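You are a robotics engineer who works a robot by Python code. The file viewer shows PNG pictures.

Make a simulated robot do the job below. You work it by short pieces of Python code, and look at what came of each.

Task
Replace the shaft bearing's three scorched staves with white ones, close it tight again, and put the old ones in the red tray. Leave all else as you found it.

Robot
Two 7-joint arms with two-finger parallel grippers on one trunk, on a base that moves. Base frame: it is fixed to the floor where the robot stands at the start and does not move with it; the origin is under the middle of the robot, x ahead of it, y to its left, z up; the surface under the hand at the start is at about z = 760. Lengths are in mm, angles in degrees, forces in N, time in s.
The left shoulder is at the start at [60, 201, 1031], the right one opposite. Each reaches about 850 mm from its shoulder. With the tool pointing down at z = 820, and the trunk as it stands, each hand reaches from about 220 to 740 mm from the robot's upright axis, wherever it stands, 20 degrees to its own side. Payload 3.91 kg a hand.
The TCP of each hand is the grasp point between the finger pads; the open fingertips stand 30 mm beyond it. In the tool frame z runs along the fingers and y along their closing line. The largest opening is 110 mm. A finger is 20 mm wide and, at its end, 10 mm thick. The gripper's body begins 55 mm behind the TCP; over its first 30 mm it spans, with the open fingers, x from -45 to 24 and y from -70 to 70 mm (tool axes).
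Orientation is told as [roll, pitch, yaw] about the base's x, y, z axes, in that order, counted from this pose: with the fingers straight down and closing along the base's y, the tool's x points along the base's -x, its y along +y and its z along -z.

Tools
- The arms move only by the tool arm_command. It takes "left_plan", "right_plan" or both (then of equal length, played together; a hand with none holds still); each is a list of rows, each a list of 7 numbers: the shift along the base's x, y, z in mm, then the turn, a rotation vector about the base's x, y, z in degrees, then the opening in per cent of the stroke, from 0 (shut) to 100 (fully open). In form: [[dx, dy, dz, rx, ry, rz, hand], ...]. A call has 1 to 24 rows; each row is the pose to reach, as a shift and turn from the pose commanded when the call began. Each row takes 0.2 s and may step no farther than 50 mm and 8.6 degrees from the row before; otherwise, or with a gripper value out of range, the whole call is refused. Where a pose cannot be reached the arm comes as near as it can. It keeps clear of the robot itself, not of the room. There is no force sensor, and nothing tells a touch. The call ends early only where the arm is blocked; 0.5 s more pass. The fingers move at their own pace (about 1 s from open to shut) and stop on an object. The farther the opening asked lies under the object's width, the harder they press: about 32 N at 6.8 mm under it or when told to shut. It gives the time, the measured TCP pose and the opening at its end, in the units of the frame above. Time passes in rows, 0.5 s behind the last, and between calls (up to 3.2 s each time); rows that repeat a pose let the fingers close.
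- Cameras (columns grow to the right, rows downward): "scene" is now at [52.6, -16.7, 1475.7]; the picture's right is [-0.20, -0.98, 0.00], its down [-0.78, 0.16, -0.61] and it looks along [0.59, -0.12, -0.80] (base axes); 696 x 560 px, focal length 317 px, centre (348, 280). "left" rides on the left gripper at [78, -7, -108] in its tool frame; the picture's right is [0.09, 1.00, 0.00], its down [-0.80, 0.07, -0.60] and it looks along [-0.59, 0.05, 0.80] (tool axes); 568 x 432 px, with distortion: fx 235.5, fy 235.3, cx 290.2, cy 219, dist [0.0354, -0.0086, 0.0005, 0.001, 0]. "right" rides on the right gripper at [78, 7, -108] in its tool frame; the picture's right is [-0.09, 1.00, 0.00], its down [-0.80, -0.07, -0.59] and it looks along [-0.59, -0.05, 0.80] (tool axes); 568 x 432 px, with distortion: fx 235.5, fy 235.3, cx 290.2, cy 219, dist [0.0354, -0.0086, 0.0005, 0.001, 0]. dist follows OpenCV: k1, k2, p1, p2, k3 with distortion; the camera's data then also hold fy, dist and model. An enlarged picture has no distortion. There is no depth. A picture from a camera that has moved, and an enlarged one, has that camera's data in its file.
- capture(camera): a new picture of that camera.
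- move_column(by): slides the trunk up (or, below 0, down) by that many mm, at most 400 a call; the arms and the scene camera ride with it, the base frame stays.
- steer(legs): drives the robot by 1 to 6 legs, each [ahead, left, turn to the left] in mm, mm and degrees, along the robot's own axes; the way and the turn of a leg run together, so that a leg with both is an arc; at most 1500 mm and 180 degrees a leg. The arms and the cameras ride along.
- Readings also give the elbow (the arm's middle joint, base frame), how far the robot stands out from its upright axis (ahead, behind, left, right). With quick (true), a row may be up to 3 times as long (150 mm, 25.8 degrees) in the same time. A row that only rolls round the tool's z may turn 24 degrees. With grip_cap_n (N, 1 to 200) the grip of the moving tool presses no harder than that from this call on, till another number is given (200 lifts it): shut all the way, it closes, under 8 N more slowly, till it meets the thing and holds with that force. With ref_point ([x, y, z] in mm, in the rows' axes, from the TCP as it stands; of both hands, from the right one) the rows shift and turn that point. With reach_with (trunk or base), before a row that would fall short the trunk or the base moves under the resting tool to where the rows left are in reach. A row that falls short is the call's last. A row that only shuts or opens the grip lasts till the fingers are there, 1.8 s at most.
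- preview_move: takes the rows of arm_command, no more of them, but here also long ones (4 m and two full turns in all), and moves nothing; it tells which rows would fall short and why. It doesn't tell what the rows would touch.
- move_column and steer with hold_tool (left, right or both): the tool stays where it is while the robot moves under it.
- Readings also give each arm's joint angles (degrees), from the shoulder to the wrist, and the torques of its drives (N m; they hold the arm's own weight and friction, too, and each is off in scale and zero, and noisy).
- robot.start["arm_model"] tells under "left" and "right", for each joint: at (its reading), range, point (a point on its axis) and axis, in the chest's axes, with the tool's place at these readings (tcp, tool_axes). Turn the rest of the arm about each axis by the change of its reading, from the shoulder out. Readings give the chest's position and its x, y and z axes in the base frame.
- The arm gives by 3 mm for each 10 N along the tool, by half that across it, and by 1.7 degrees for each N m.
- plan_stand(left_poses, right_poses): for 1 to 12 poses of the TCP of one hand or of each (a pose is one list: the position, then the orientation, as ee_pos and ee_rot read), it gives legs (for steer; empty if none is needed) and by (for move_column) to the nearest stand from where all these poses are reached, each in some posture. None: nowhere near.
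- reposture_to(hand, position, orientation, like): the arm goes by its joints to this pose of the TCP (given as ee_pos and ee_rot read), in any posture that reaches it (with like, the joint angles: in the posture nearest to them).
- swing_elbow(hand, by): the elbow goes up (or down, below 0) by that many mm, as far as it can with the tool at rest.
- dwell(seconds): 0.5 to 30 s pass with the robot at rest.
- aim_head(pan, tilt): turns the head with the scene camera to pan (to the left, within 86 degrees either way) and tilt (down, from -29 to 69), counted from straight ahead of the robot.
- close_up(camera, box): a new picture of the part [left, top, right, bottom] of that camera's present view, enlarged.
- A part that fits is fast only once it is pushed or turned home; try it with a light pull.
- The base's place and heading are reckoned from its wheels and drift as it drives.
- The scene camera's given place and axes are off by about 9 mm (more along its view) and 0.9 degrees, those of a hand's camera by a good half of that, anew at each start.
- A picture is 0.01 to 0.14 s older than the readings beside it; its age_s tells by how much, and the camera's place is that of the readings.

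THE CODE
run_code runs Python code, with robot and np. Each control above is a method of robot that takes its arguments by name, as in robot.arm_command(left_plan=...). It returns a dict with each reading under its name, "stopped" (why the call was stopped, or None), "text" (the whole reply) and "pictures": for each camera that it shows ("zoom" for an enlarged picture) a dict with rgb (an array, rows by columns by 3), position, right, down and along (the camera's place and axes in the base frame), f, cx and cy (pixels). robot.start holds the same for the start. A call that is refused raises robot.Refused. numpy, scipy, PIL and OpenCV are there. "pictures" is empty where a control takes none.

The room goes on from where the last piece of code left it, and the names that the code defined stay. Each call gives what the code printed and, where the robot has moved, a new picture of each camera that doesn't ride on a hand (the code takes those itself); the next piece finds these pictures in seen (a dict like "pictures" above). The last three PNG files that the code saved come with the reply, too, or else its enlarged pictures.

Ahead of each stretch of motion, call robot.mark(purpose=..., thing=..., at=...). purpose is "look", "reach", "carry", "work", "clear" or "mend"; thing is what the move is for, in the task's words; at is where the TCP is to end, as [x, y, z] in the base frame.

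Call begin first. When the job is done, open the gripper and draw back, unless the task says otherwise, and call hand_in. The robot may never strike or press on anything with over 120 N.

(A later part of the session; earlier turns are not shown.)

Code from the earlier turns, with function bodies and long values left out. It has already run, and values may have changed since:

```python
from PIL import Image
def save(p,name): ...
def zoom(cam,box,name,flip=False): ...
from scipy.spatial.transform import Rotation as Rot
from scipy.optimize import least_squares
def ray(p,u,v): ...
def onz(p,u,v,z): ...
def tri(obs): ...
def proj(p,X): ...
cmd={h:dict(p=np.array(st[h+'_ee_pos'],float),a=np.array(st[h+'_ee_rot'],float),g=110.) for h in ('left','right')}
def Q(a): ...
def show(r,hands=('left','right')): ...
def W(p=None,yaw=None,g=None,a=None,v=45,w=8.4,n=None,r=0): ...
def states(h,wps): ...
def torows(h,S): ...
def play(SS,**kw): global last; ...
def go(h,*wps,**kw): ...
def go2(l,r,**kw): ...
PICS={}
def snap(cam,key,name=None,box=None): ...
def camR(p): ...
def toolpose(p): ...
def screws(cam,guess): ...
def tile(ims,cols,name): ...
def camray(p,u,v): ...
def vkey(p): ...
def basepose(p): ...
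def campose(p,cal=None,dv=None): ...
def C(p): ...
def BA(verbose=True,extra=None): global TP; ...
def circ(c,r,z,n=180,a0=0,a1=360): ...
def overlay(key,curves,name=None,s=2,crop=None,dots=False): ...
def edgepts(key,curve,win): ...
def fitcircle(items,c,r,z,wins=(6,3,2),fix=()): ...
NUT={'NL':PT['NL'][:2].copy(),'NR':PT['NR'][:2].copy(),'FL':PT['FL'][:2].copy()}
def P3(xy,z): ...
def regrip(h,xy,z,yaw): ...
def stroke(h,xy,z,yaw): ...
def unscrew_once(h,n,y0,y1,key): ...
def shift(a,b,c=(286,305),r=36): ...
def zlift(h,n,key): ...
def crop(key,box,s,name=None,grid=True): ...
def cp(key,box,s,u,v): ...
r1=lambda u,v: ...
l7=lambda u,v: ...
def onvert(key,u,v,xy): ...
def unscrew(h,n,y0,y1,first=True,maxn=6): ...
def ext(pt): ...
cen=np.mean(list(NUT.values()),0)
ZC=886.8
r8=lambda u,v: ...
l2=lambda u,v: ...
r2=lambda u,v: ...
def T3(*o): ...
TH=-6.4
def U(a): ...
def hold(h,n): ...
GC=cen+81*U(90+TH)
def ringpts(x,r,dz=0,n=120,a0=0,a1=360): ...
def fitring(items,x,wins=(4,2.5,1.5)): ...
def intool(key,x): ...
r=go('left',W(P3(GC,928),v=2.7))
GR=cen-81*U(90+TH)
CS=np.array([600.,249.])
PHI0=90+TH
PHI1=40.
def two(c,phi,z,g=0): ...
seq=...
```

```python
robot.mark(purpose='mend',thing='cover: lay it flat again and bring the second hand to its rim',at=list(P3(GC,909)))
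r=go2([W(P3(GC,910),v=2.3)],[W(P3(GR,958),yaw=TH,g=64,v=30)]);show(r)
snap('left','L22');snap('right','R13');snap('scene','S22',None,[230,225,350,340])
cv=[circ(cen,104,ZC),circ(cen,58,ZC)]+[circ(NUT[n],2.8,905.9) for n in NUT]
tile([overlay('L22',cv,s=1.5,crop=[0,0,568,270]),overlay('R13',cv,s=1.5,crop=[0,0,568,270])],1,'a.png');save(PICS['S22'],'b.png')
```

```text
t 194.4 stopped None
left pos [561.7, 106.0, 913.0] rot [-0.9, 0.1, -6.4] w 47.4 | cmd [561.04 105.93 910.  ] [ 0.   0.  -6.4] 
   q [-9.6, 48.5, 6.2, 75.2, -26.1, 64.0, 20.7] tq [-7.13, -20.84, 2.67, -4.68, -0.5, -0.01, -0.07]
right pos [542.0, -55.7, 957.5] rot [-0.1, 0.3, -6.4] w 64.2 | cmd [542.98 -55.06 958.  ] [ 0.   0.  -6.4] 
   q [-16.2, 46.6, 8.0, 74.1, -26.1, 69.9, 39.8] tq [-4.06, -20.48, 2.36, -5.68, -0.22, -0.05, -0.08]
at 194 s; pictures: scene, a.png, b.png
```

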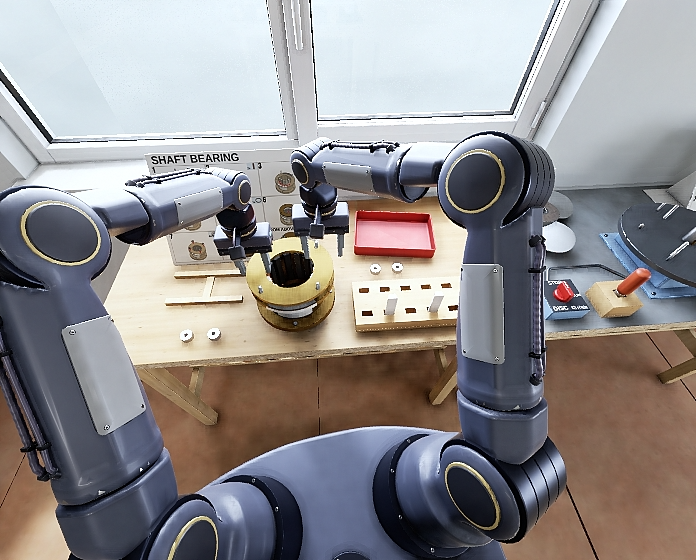

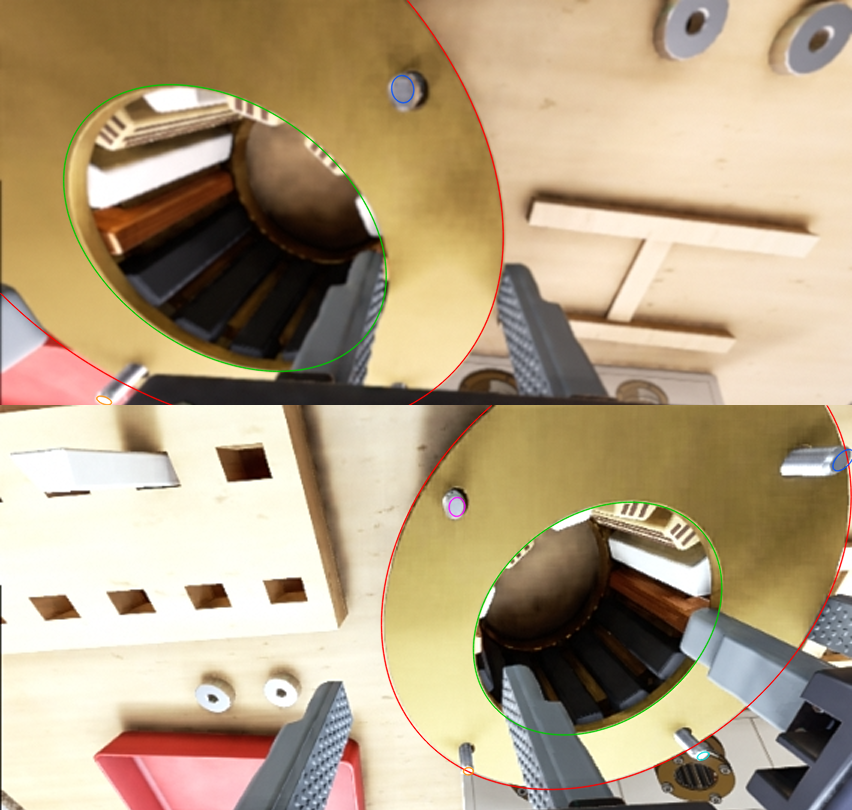

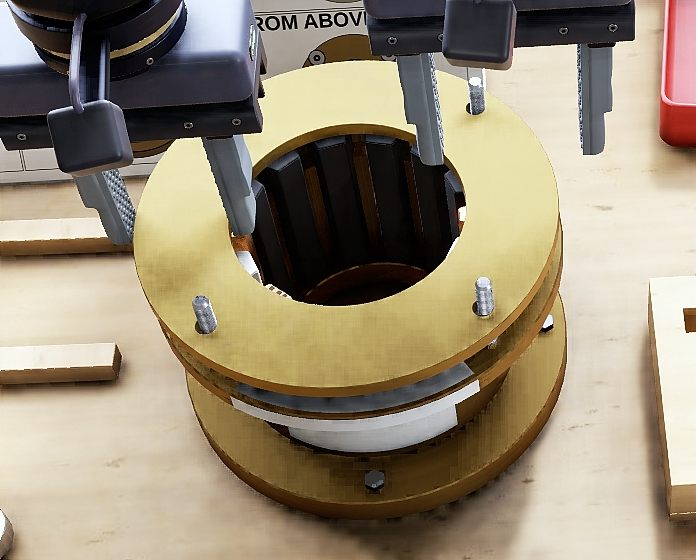

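```python
robot.mark(purpose='reach',thing='cover, with both hands',at=list(P3(GR,908.8)))
r=go2([W(P3(GC,911.5),g=58,n=2),W(P3(GC,908.6),n=2)],[W(P3(GR,922),v=18),W(P3(GR,908.8),v=7)]);show(r)
r=go2([W(g=0)],[W(g=0)]);show(r)
tqL=np.array(r['left_joint torques']);tqR=np.array(r['right_joint torques'])
snap('left','L23');snap('right','R14')
HB={}
for h,k,n in (('left','L23','NL'),('right','R14','NR')):
    uv=proj(C(k),[P3(NUT[n],ZC)])[0];HB[h]=[int(uv[0]-47),int(uv[1]-36),int(uv[0]+47),int(uv[1]+36)];snap(h,k+'h',None,HB[h])
tile([PICS[k]['rgb'] for k in ('L23','R14','L23h','R14h')],2,'a.png')
```

```text
t 195.7 stopped None
left pos [562.2, 105.8, 908.3] rot [-0.4, 0.1, -6.2] w 58.4 | cmd [561.04 105.93 908.6 ] [ 0.   0.  -6.4] 
   q [-9.8, 49.2, 5.8, 75.3, -26.6, 63.3, 21.1] tq [-5.8, -19.2, 2.22, -3.87, -0.12, -0.07, 0.04]
right pos [542.9, -57.0, 909.1] rot [-0.1, 0.3, -6.2] w 64.2 | cmd [542.98 -55.06 908.8 ] [ 0.   0.  -6.4] 
   q [-14.0, 50.4, 8.3, 77.0, -28.5, 63.3, 41.3] tq [-4.18, -20.59, 2.39, -4.91, -0.28, -0.12, -0.05]
t 196.9 stopped None
left pos [561.1, 106.9, 907.4] rot [-0.6, -0.3, -6.4] w 47.5 | cmd [561.04 105.93 908.6 ] [ 0.   0.  -6.4] 
   q [-9.8, 48.9, 5.8, 75.9, -26.6, 62.6, 21.2] tq [-5.12, -20.73, 0.96, -4.33, -1.01, 0.14, -0.03]
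right pos [543.7, -54.3, 908.3] rot [0.1, 0.0, -6.4] w 47.9 | cmd [542.98 -55.06 908.8 ] [ 0.   0.  -6.4] 
   q [-14.2, 50.3, 8.3, 77.1, -28.5, 62.9, 41.6] tq [-3.21, -22.17, 1.2, -4.71, -0.43, 0.64, -0.07]
Traceback (most recent call last):
  File "code47", line 10, in <module>
    tile([PICS[k]['rgb'] for k in ('L23','R14','L23h','R14h')],2,'a.png')
    ~~~~^^^^^^^^^^^^^^^^^^^^^^^^^^^^^^^^^^^^^^^^^^^^^^^^^^^^^^^^^^^^^^^^^
  File "code14", line 12, in tile
    for i,m in enumerate(ims): T[i//cols*h:i//cols*h+m.shape[0],i%cols*w:i%cols*w+m.shape[1]]=m
                               ~^^^^^^^^^^^^^^^^^^^^^^^^^^^^^^^^^^^^^^^^^^^^^^^^^^^^^^^^^^^^^
ValueError: could not broadcast input array from shape (434,568,3) into shape (432,568,3)
at 197 s; pictures: scene, 223_zoom.png, 224_zoom.png
```

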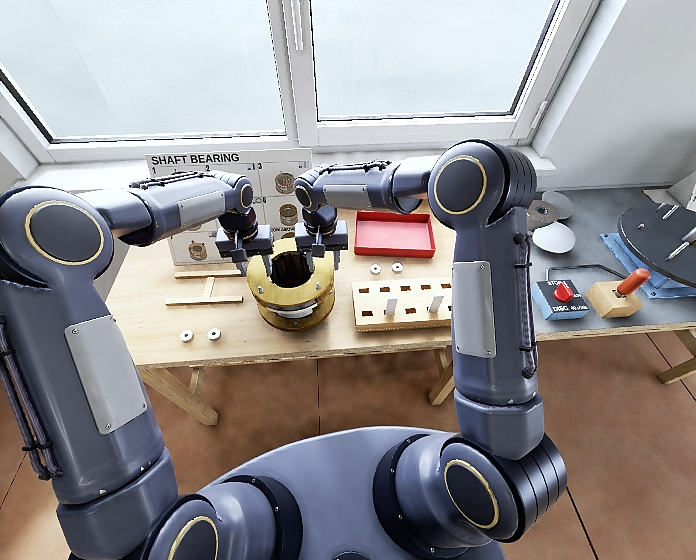

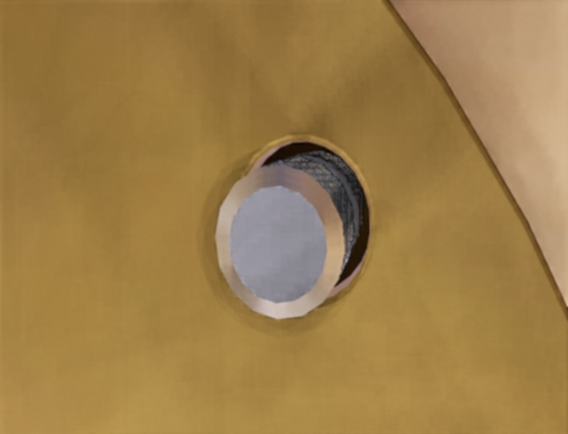

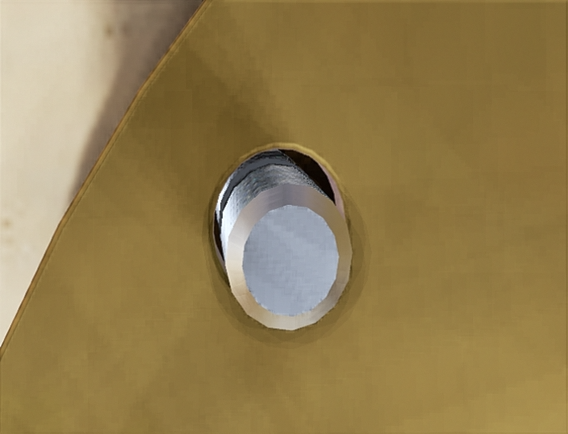

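```python
def tile(ims,cols,name):
    h=max(m.shape[0] for m in ims);w=max(m.shape[1] for m in ims);rows=int(np.ceil(len(ims)/cols));T=np.zeros((rows*h,cols*w,3),np.uint8)
    for i,m in enumerate(ims): T[i//cols*h:i//cols*h+m.shape[0],i%cols*w:i%cols*w+m.shape[1]]=m
    Image.fromarray(T).save(name)
robot.mark(purpose='carry',thing='cover off the studs, with both hands',at=list(P3(GC,942)))
r=go2([W(P3(GC,942),v=4.2)],[W(P3(GR,942.2),v=4.2)]);show(r)
snap('left','L24');snap('right','R15');snap('left','L24h',None,HB['left']);snap('right','R15h',None,HB['right']);snap('scene','S24','b.png',[220,215,360,340])
tile([PICS[k]['rgb'] for k in ('L24','R15','L24h','R15h')],2,'a.png')
```

```text
t 198.9 stopped None
left pos [559.7, 105.3, 938.0] rot [-0.1, -0.1, -6.2] w 47.5 | cmd [561.04 105.93 942.  ] [ 0.   0.  -6.4] 
   q [-10.9, 46.4, 6.1, 74.5, -25.8, 66.9, 20.9] tq [-5.56, -25.06, 1.79, -5.69, -0.92, 0.28, -0.11]
right pos [541.0, -53.8, 938.3] rot [0.4, 0.0, -6.1] w 47.9 | cmd [542.98 -55.06 942.2 ] [ 0.   0.  -6.4] 
   q [-14.9, 47.7, 8.9, 75.9, -27.3, 66.6, 40.7] tq [-3.8, -25.45, 1.36, -6.94, -0.7, 0.56, -0.01]
at 199 s; pictures: scene, b.png, a.png
```

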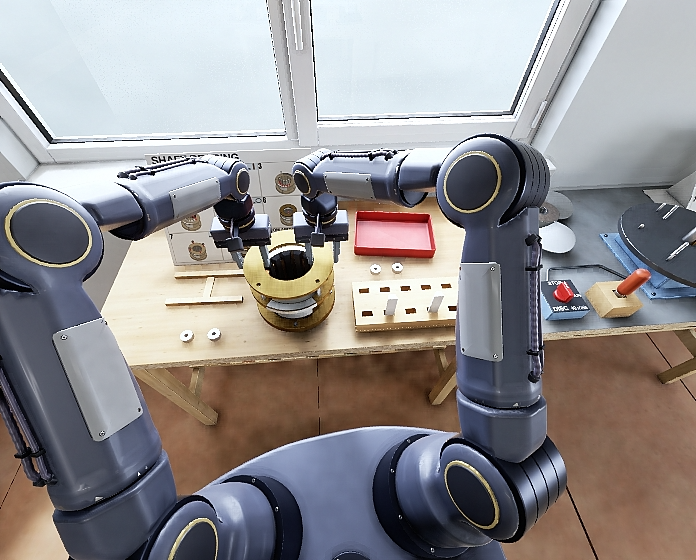

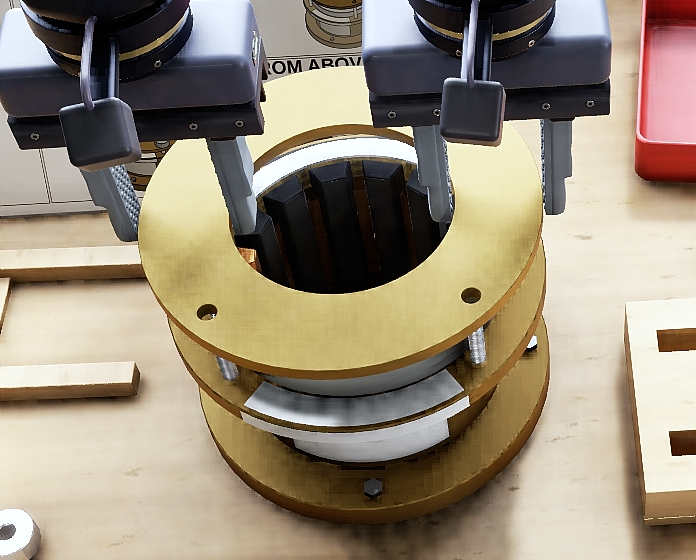

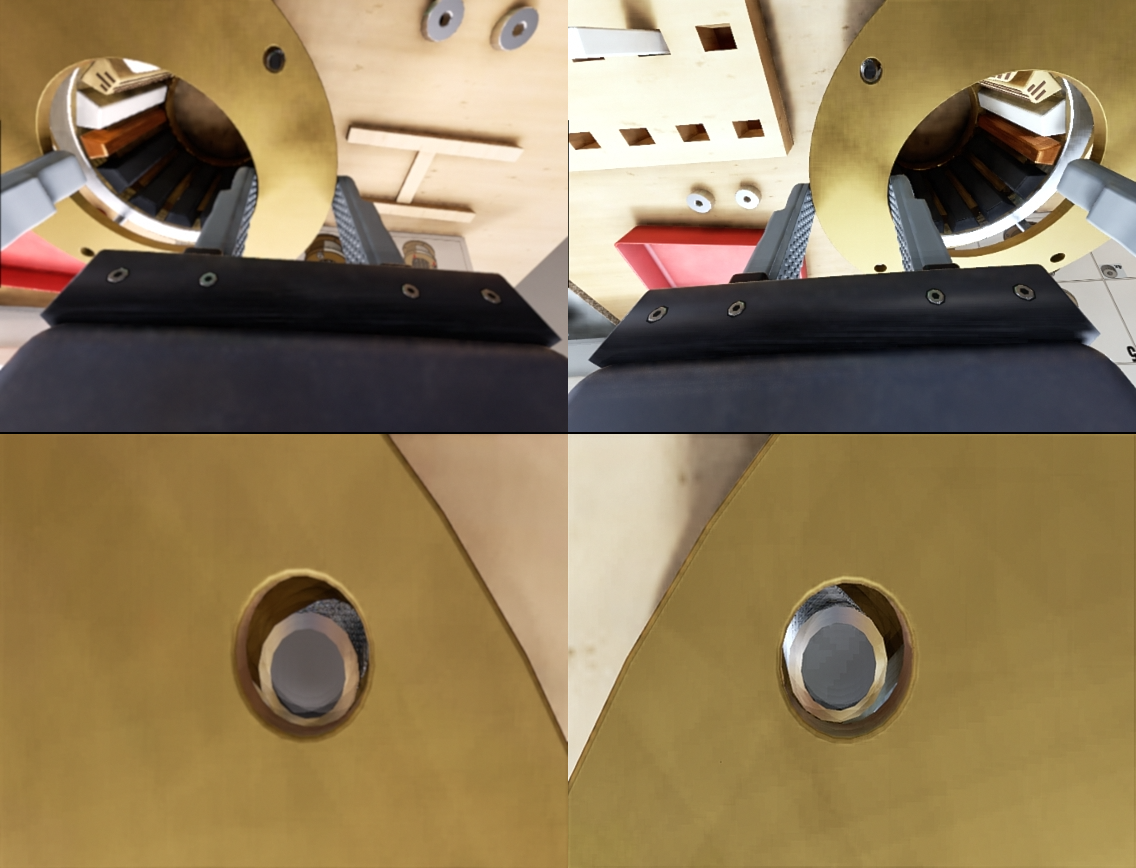

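```python
cmd['obj']=dict(p=P3(cen,942),a=np.array([0,0,TH]),g=0.)
OFF={'left':np.zeros(3),'right':np.array([0,0,.2])}
def bi(*wps,**kw):
    S=states('obj',wps);SS={'left':[],'right':[]}
    for s in S:
        for h,sg in (('left',1),('right',-1)):
            t=s.copy();t[:2]+=sg*81*U(s[5]+90);t[:3]+=OFF[h];SS[h].append(t)
    r=play(SS,**kw);s=S[-1];cmd['obj'].update(p=s[:3].copy(),a=s[3:6].copy(),g=float(s[6]));return r
robot.mark(purpose='carry',thing='cover to the wooden stand',at=list(P3(CS+81*U(PHI1),802)))
r=bi(W(P3(cen+[1,6],962),v=10,r=12),W(P3(CS,955),yaw=PHI1-90,v=22,w=4.5,r=25),W(P3(CS,870),v=18));show(r)
snap('left','L25');snap('right','R16');snap('scene','S25','b.png',[150,200,350,360])
tile([PICS[k]['rgb'] for k in ('L25','R16')],2,'a.png')
```

```text
t 202.8 stopped None
left pos [660.6, 302.1, 867.5] rot [-0.6, 0.0, -50.1] w 47.5 | cmd [662.05 301.07 870.  ] [  0.   0. -50.] 
   q [11.6, 63.3, 12.2, 41.7, -31.6, 75.9, -48.2] tq [-8.2, -30.36, 2.09, -6.32, -1.06, -0.85, 0.03]
right pos [537.3, 197.8, 869.1] rot [-0.3, 0.1, -49.9] w 47.9 | cmd [537.95 196.93 870.2 ] [  0.   0. -50.] 
   q [-39.2, 82.2, 0.7, 34.5, -16.5, 77.0, 95.0] tq [-5.36, -32.28, 0.93, -7.21, -0.1, 0.96, -0.08]
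at 203 s; pictures: scene, b.png, a.png
```

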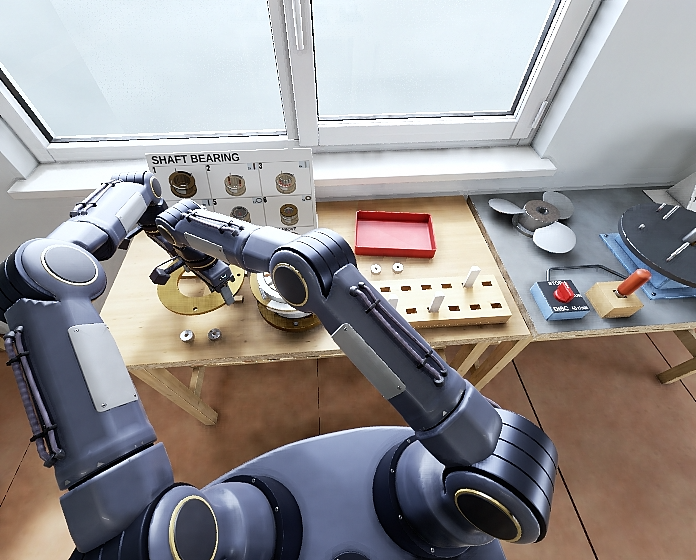

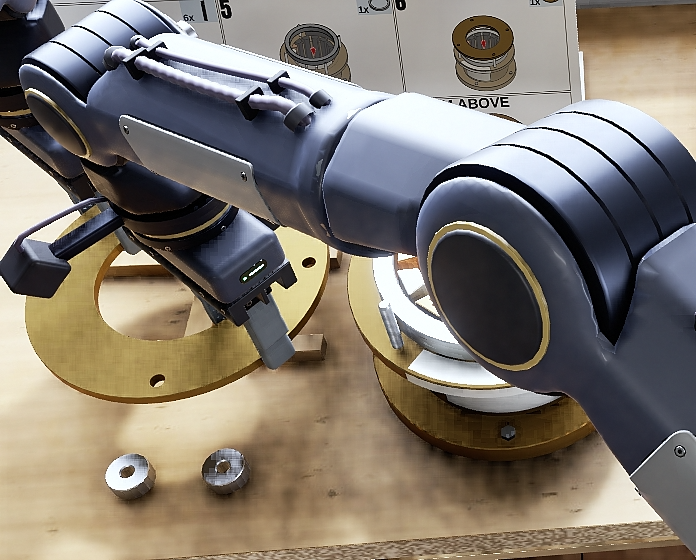

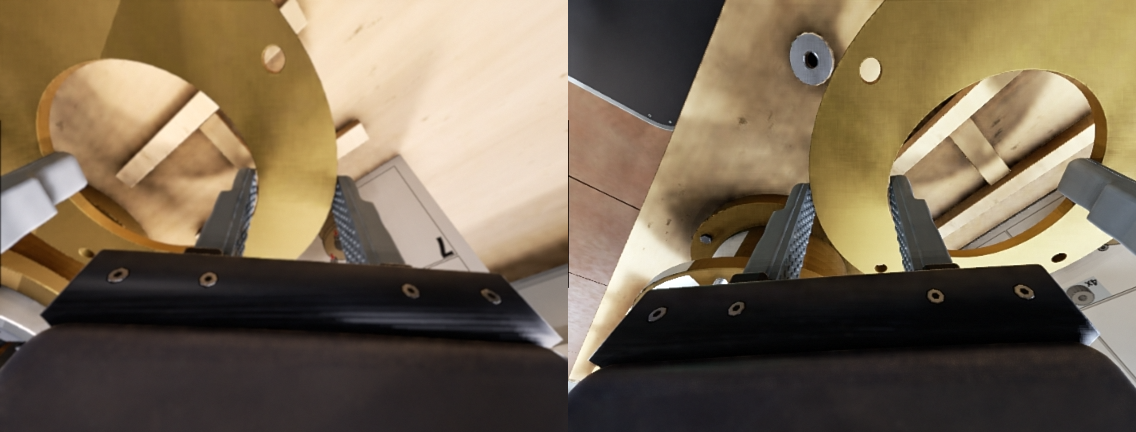

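```python
r=bi(W(P3(CS,815),v=18),W(P3(CS,802.3),v=3.5));show(r);print(r['right_elbow'])
snap('left','L26');snap('right','R17');snap('scene','S26','b.png',[150,200,350,360])
tile([PICS[k]['rgb'] for k in ('L26','R17')],2,'a.png')
```

```text
t 204.6 stopped None
left pos [660.3, 301.1, 803.4] rot [-0.2, 0.0, -49.9] w 47.5 | cmd [662.05 301.07 802.3 ] [  0.   0. -50.] 
   q [13.3, 68.6, 11.0, 42.3, -32.3, 69.2, -47.8] tq [-6.35, -26.81, 0.86, -5.38, -1.11, -0.95, -0.01]
right pos [537.6, 196.9, 804.6] rot [0.0, 0.1, -49.8] w 47.9 | cmd [537.95 196.93 802.5 ] [  0.   0. -50.] 
   q [-37.8, 87.7, 0.0, 35.1, -16.6, 70.4, 95.0] tq [-3.79, -27.3, 0.24, -5.61, -0.2, 0.69, 0.0]
[327.0, -11.5, 1116.9]
at 205 s; pictures: scene, b.png, a.png
```

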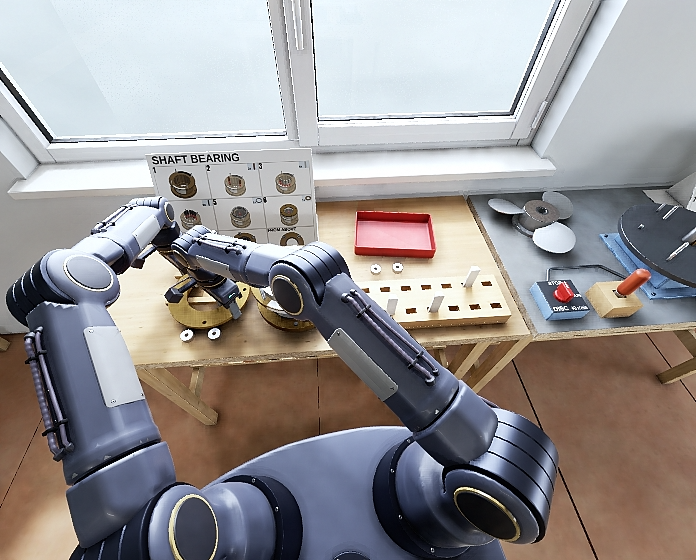

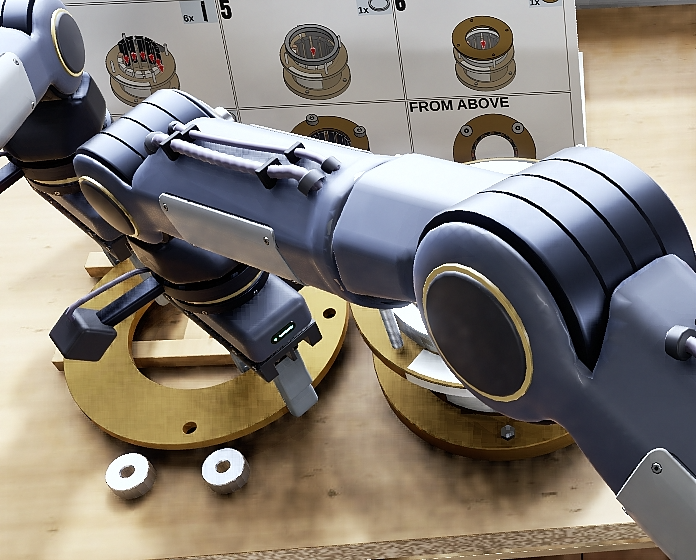

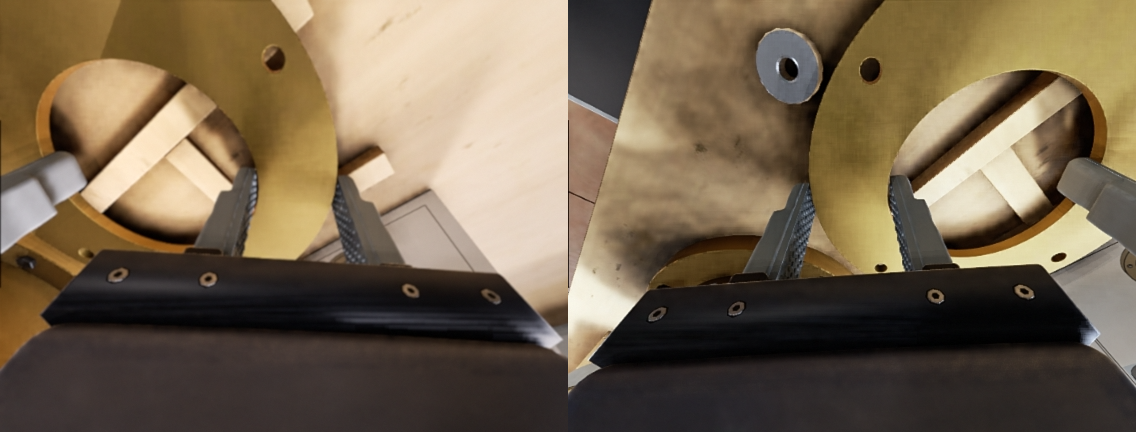

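```python
robot.mark(purpose='clear',thing='let go of the cover',at=[600,230,975])
pl=cmd['left']['p'].copy();pr=cmd['right']['p'].copy()
r=go2([W(P3(pl,804.3),g=56,n=2)],[W(P3(pr,804.8),g=56,n=2)]);show(r)
snap('left','L27');snap('right','R18')
r=go2([W(P3(pl,850),v=20,r=20),W([655,296,900],v=30,r=30),W([615,245,975],yaw=-25,v=25)],
      [W(P3(pr,850),v=20,r=20),W([532,196,985],v=35,r=50),W([510,-190,990],yaw=50,v=45)]);show(r)
snap('left','L28');snap('right','R19');snap('scene','S28','b.png',[232,228,348,335]);snap('scene','S28c','c.png',[145,235,265,345])
tile([PICS[k]['rgb'] for k in ('L27','R18','L28','R19')],2,'a.png')
```

```text
t 206.5 stopped None
left pos [662.2, 300.7, 805.0] rot [-0.2, 0.2, -50.0] w 55.4 | cmd [662.05 301.07 804.3 ] [  0.   0. -50.] 
   q [13.0, 68.9, 11.0, 41.3, -32.2, 70.0, -48.0] tq [-7.32, -24.74, 1.91, -4.21, -0.09, -0.01, 0.01]
right pos [535.5, 195.7, 804.4] rot [0.0, 0.1, -49.8] w 55.3 | cmd [537.95 196.93 804.8 ] [  0.   0. -50.] 
   q [-37.2, 86.9, 1.5, 36.3, -18.3, 70.2, 95.5] tq [-4.23, -27.67, 0.72, -6.13, -0.18, 0.06, -0.07]
t 211.3 stopped None
left pos [616.2, 244.1, 976.7] rot [-0.1, -0.2, -25.1] w 55.4 | cmd [615. 245. 975.] [  0.   0. -25.] 
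   q [3.7, 47.5, 10.6, 56.1, -28.2, 79.3, -15.7] tq [-6.46, -20.76, 2.36, -4.44, -0.01, -0.02, -0.05]
right pos [505.9, -191.0, 991.5] rot [-0.1, 0.0, 49.8] w 55.3 | cmd [ 510. -190.  990.] [ 0.  0. 50.] 
   q [4.4, 31.1, 19.0, 86.4, -31.1, 71.2, -25.4] tq [-3.85, -17.28, 2.51, -5.41, -0.28, -0.04, -0.02]
at 211 s; pictures: scene, b.png, c.png, a.png
```

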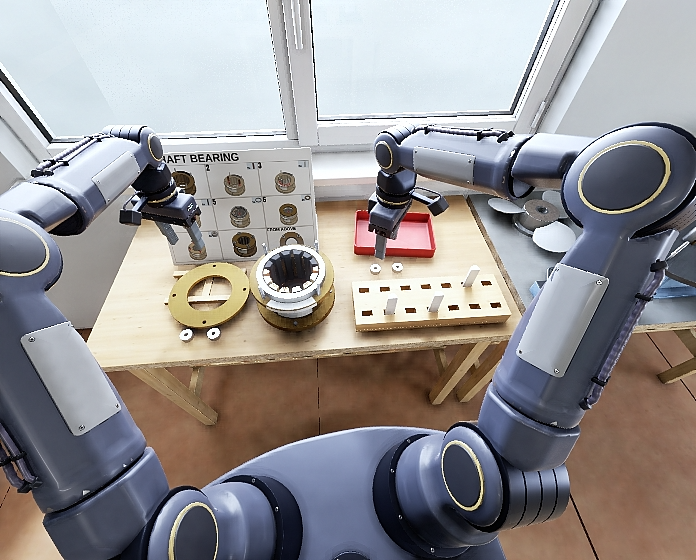

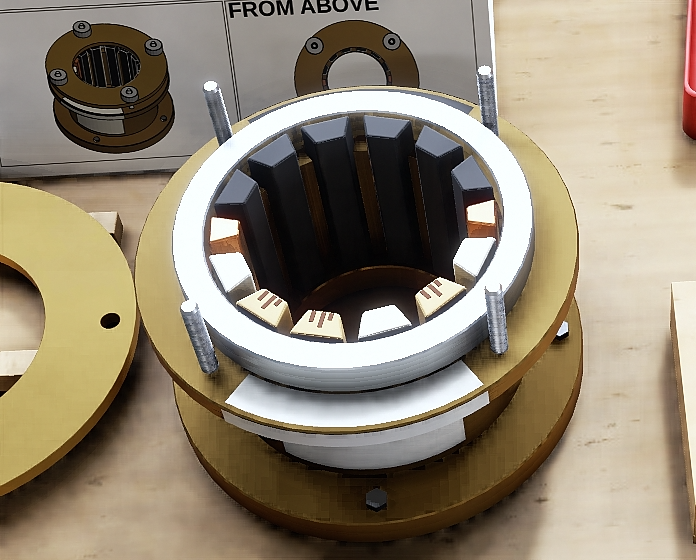

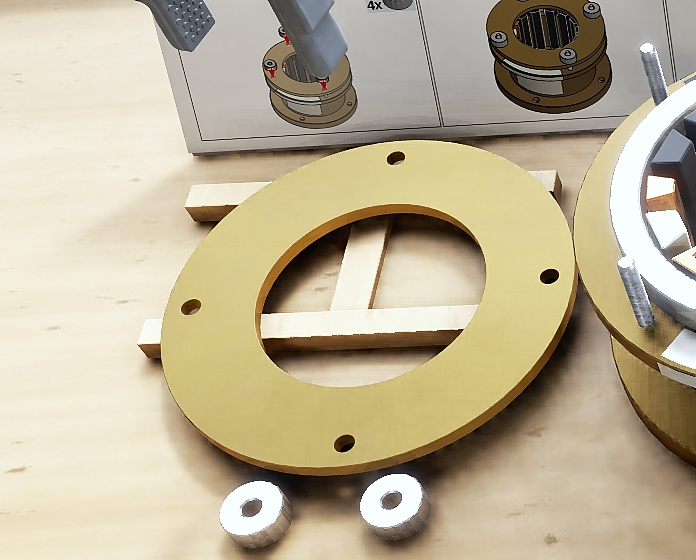

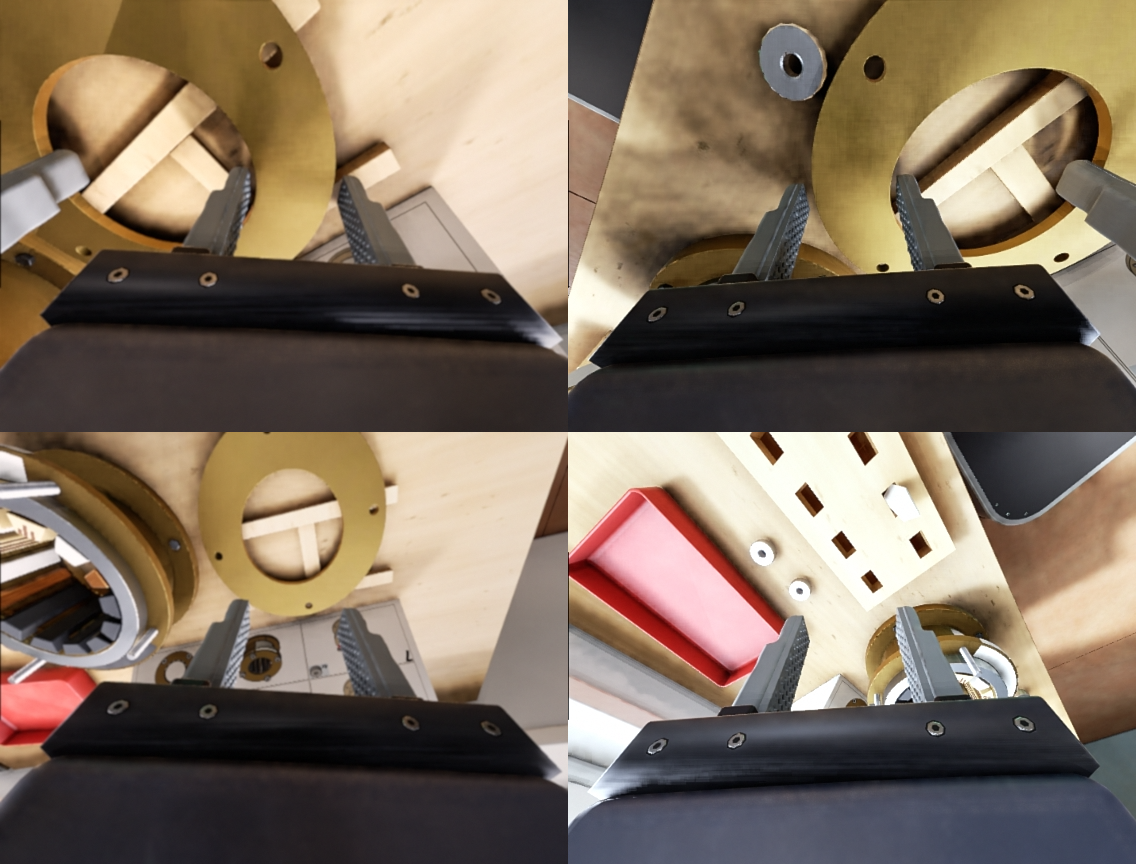

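```python
snap('left','L28a',None,[0,60,170,250]);snap('left','L28b',None,[40,100,160,200])
cv=[circ(cen,82,880.8),circ(cen,68,880.8),circ(cen,82,861),circ(cen,52.3,878),circ(cen,104,861),circ(cen,66,878)]
overlay('S28',cv,'a.png',1.7);overlay('L28a',cv,'b.png',2);crop('L28b',[0,0,568,434],2,'c.png');
```

```text
at 211 s; pictures: a.png, b.png, c.png
```

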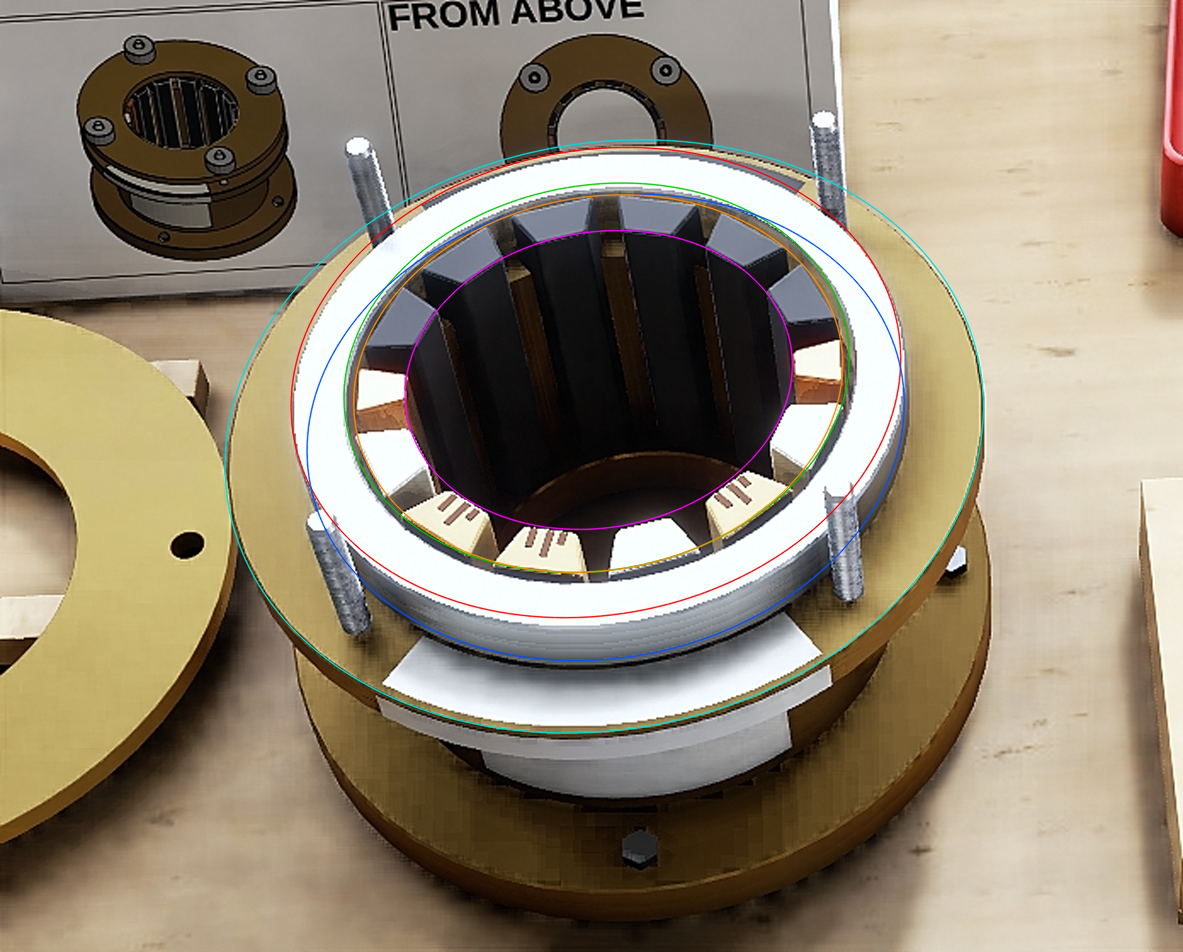

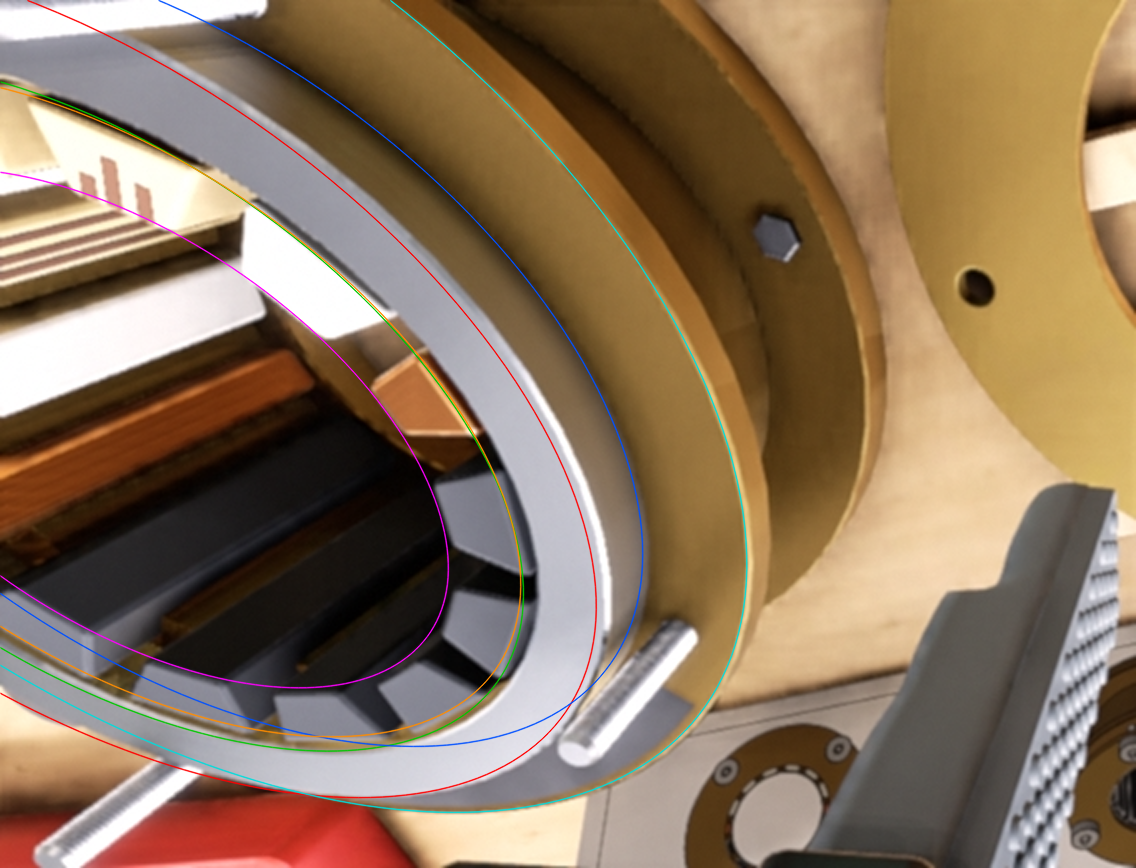

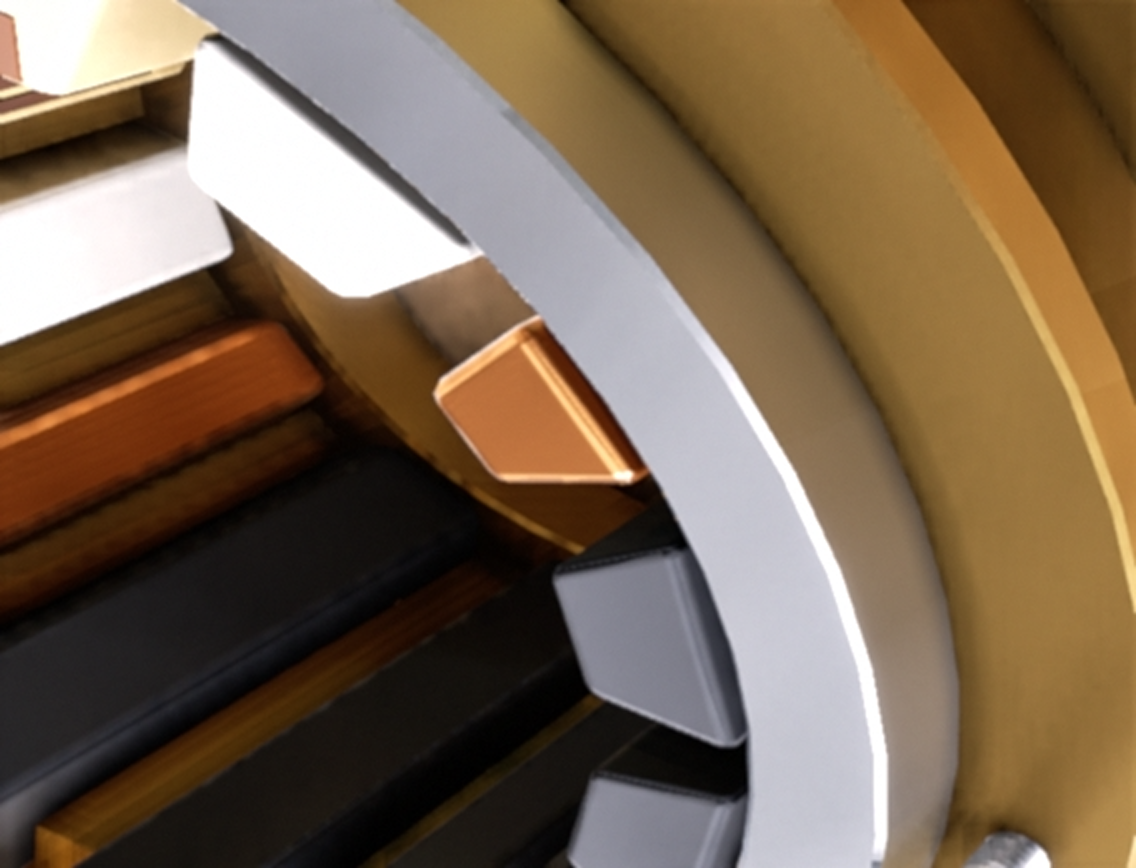

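```python
def fitview(key,pts,sig=(1.,.12)):
    """refine one picture's pose on known points; gives a corrected picture dict"""
    p=C(key);R=camR(p);o=p['position']
    def mk(x):
        q=dict(p);R2=Rot.from_rotvec(x[3:],degrees=True).as_matrix()@R;q.update(position=o+x[:3],right=R2[:,0],down=R2[:,1],along=R2[:,2]);return q
    def f(x):
        q=mk(x);return np.r_[np.concatenate([(proj(q,X)[0]-[u,v])/1.2 for X,u,v in pts]),x[:3]/sig[0],x[3:]/sig[1]]
    s=least_squares(f,np.zeros(6));print(key,'view shift',s.x,'res px',np.abs(s.fun[:-6]).max()*1.2);return mk(s.x)
FIX={}
_C=C
def C(p):
    if isinstance(p,str) and p in FIX: return FIX[p]
    return _C(p)
ST={n:P3(NUT[n],905.9) for n in NUT}
FIX['S28']=fitview('S28',[(ST['FL'],358/1.7,146/1.7),(ST['FR'],824/1.7,120/1.7),(ST['NL'],318/1.7,521/1.7),(ST['NR'],838/1.7,490/1.7)])
FIX['L28a']=fitview('L28a',[(ST['FL'],574/2,751/2),(ST['FR'],49/2,858/2)])
o=fitcircle([('S28',-100,-60),('S28',-40,30),('S28',50,115),('S28',140,205),('S28',230,260),('L28a',-20,125)],cen,82,878.5,wins=(4,2,1.5));print('outer',o)
i=fitcircle([('S28',100,260),('S28',-80,80),('L28a',0,140)],cen,68,878.5,wins=(3,2,1.5));print('inner',i)
cv=[circ(o[0],o[0][2],o[0][3]),circ(i[0],i[0][2],i[0][3]),circ(o[0],82,861),circ(cen,104,861)]
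overlay('S28',cv,'a.png',2,[120,60,600,460]);overlay('L28a',cv,'b.png',2,[0,0,400,434]);
```

```text
S28 view shift [ 0.48 -0.07 -0.22 -0.04 -0.03  0.06] res px 1.6966762407298575
L28a view shift [-0.32 -0.2  -0.14 -0.    0.02  0.01] res px 0.5349347440261454
outer (array([553.2 ,  25.04,  82.47, 877.06]), 0.09321175039136875, 128)
inner (array([552.19,  24.92,  69.26, 878.36]), 0.12591754165171665, 137)
at 211 s; pictures: a.png, b.png
```

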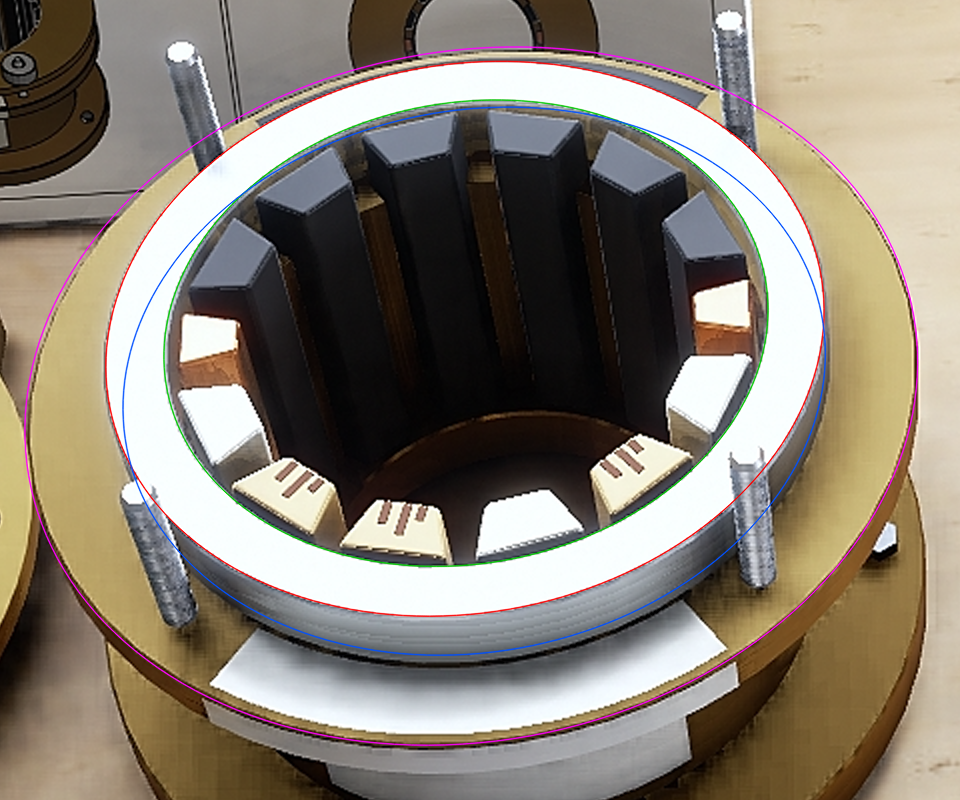

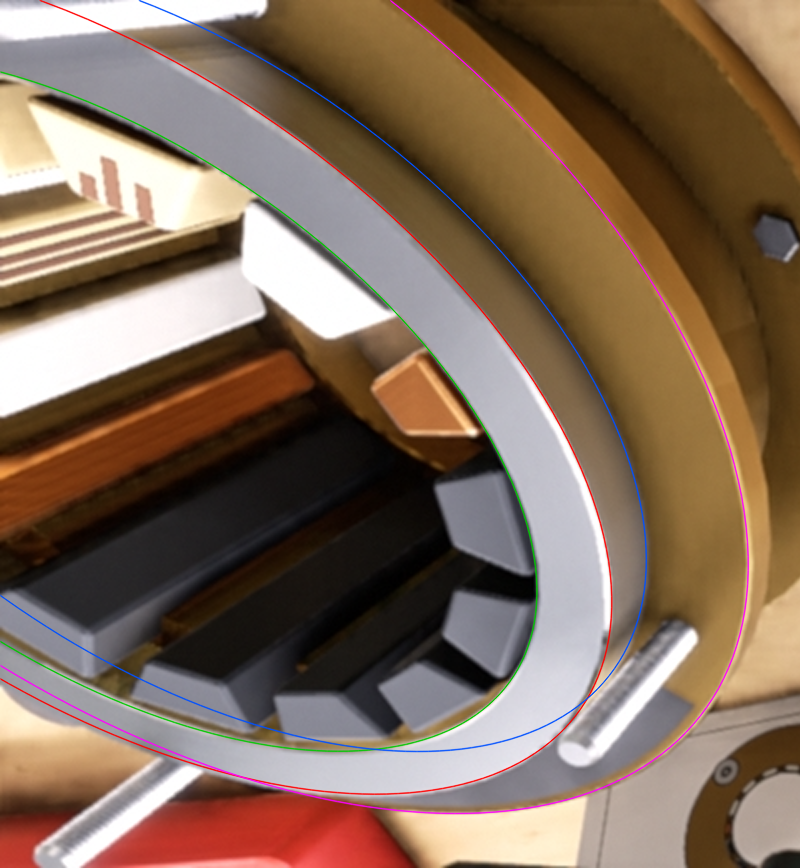

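```python
def ringpose(c,phi,z,R,g=70):
    return {'left':np.r_[np.array(c)+R*U(phi),z,0,0,phi-180,g],'right':np.r_[np.array(c)-R*U(phi),z,0,0,phi,g]}
seq=[ringpose(cen,PHI0,960,89.5),ringpose(cen,PHI0,891.5,89.5),ringpose(cen,PHI0,891.5,78.5),ringpose(cen,PHI0,960,78.5),ringpose((cen+CS)/2,(PHI0+PHI1)/2,960,78.5),ringpose(CS,PHI1,950,78.5),ringpose(CS,PHI1,814,78.5),ringpose(CS,PHI1,814,90)]
print(robot.preview_move(**{h+'_plan':torows(h,[s[h] for s in seq]) for h in ('left','right')})['text'])
```

```text
every row is in reach
at 211 s; pictures: scene
```

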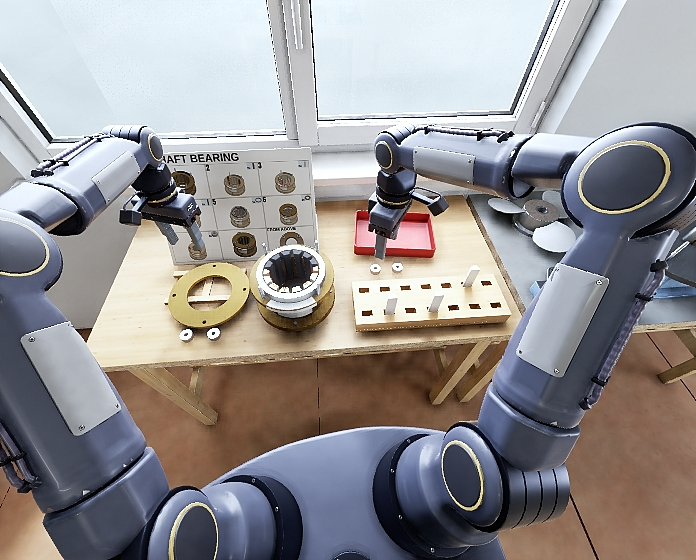

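```python
RC=np.array([552.3,25.1])
def WS(s,**k): return W(s[:3],a=s[3:6],g=s[6],**k)
a=ringpose(RC,PHI0,965,92);b=ringpose(RC,PHI0,925,90)
robot.mark(purpose='reach',thing='steel ring, with both hands',at=list(ringpose(RC,PHI0,891.5,90)['left'][:3]))
r=go2([WS(a['left'],v=30,r=18),WS(b['left'],v=18)],[WS(a['right'],v=18,w=5,r=18),WS(b['right'],v=18)]);show(r)
snap('left','L29');snap('right','R20');snap('scene','S29','b.png',[220,205,360,335])
cv=[circ(RC,82.7,878),circ(RC,69,878),circ(cen,104,860)]+[circ(NUT[n],2.8,905.9) for n in NUT]
tile([overlay('L29',cv,s=2,crop=[0,0,568,270]),overlay('R20',cv,s=2,crop=[0,0,568,270])],1,'a.png')
```

```text
t 213.9 stopped None
left pos [560.8, 115.0, 924.2] rot [-0.4, -0.3, -96.2] w 69.5 | cmd [562.33 114.54 925.  ] [  0.    0.  -96.4] 
   q [-0.2, 48.8, 22.1, 74.8, -38.1, 69.9, -63.0] tq [-6.01, -20.33, 3.69, -3.8, -0.11, -0.15, 0.02]
right pos [541.0, -66.7, 925.9] rot [-0.2, 0.2, 83.5] w 69.5 | cmd [542.27 -64.34 925.  ] [ 0.   0.  83.6] 
   q [-5.2, 49.5, 22.9, 77.6, -39.1, 68.9, -43.0] tq [-4.16, -21.54, 3.45, -4.82, -0.21, -0.01, -0.05]
at 214 s; pictures: scene, b.png, a.png
```

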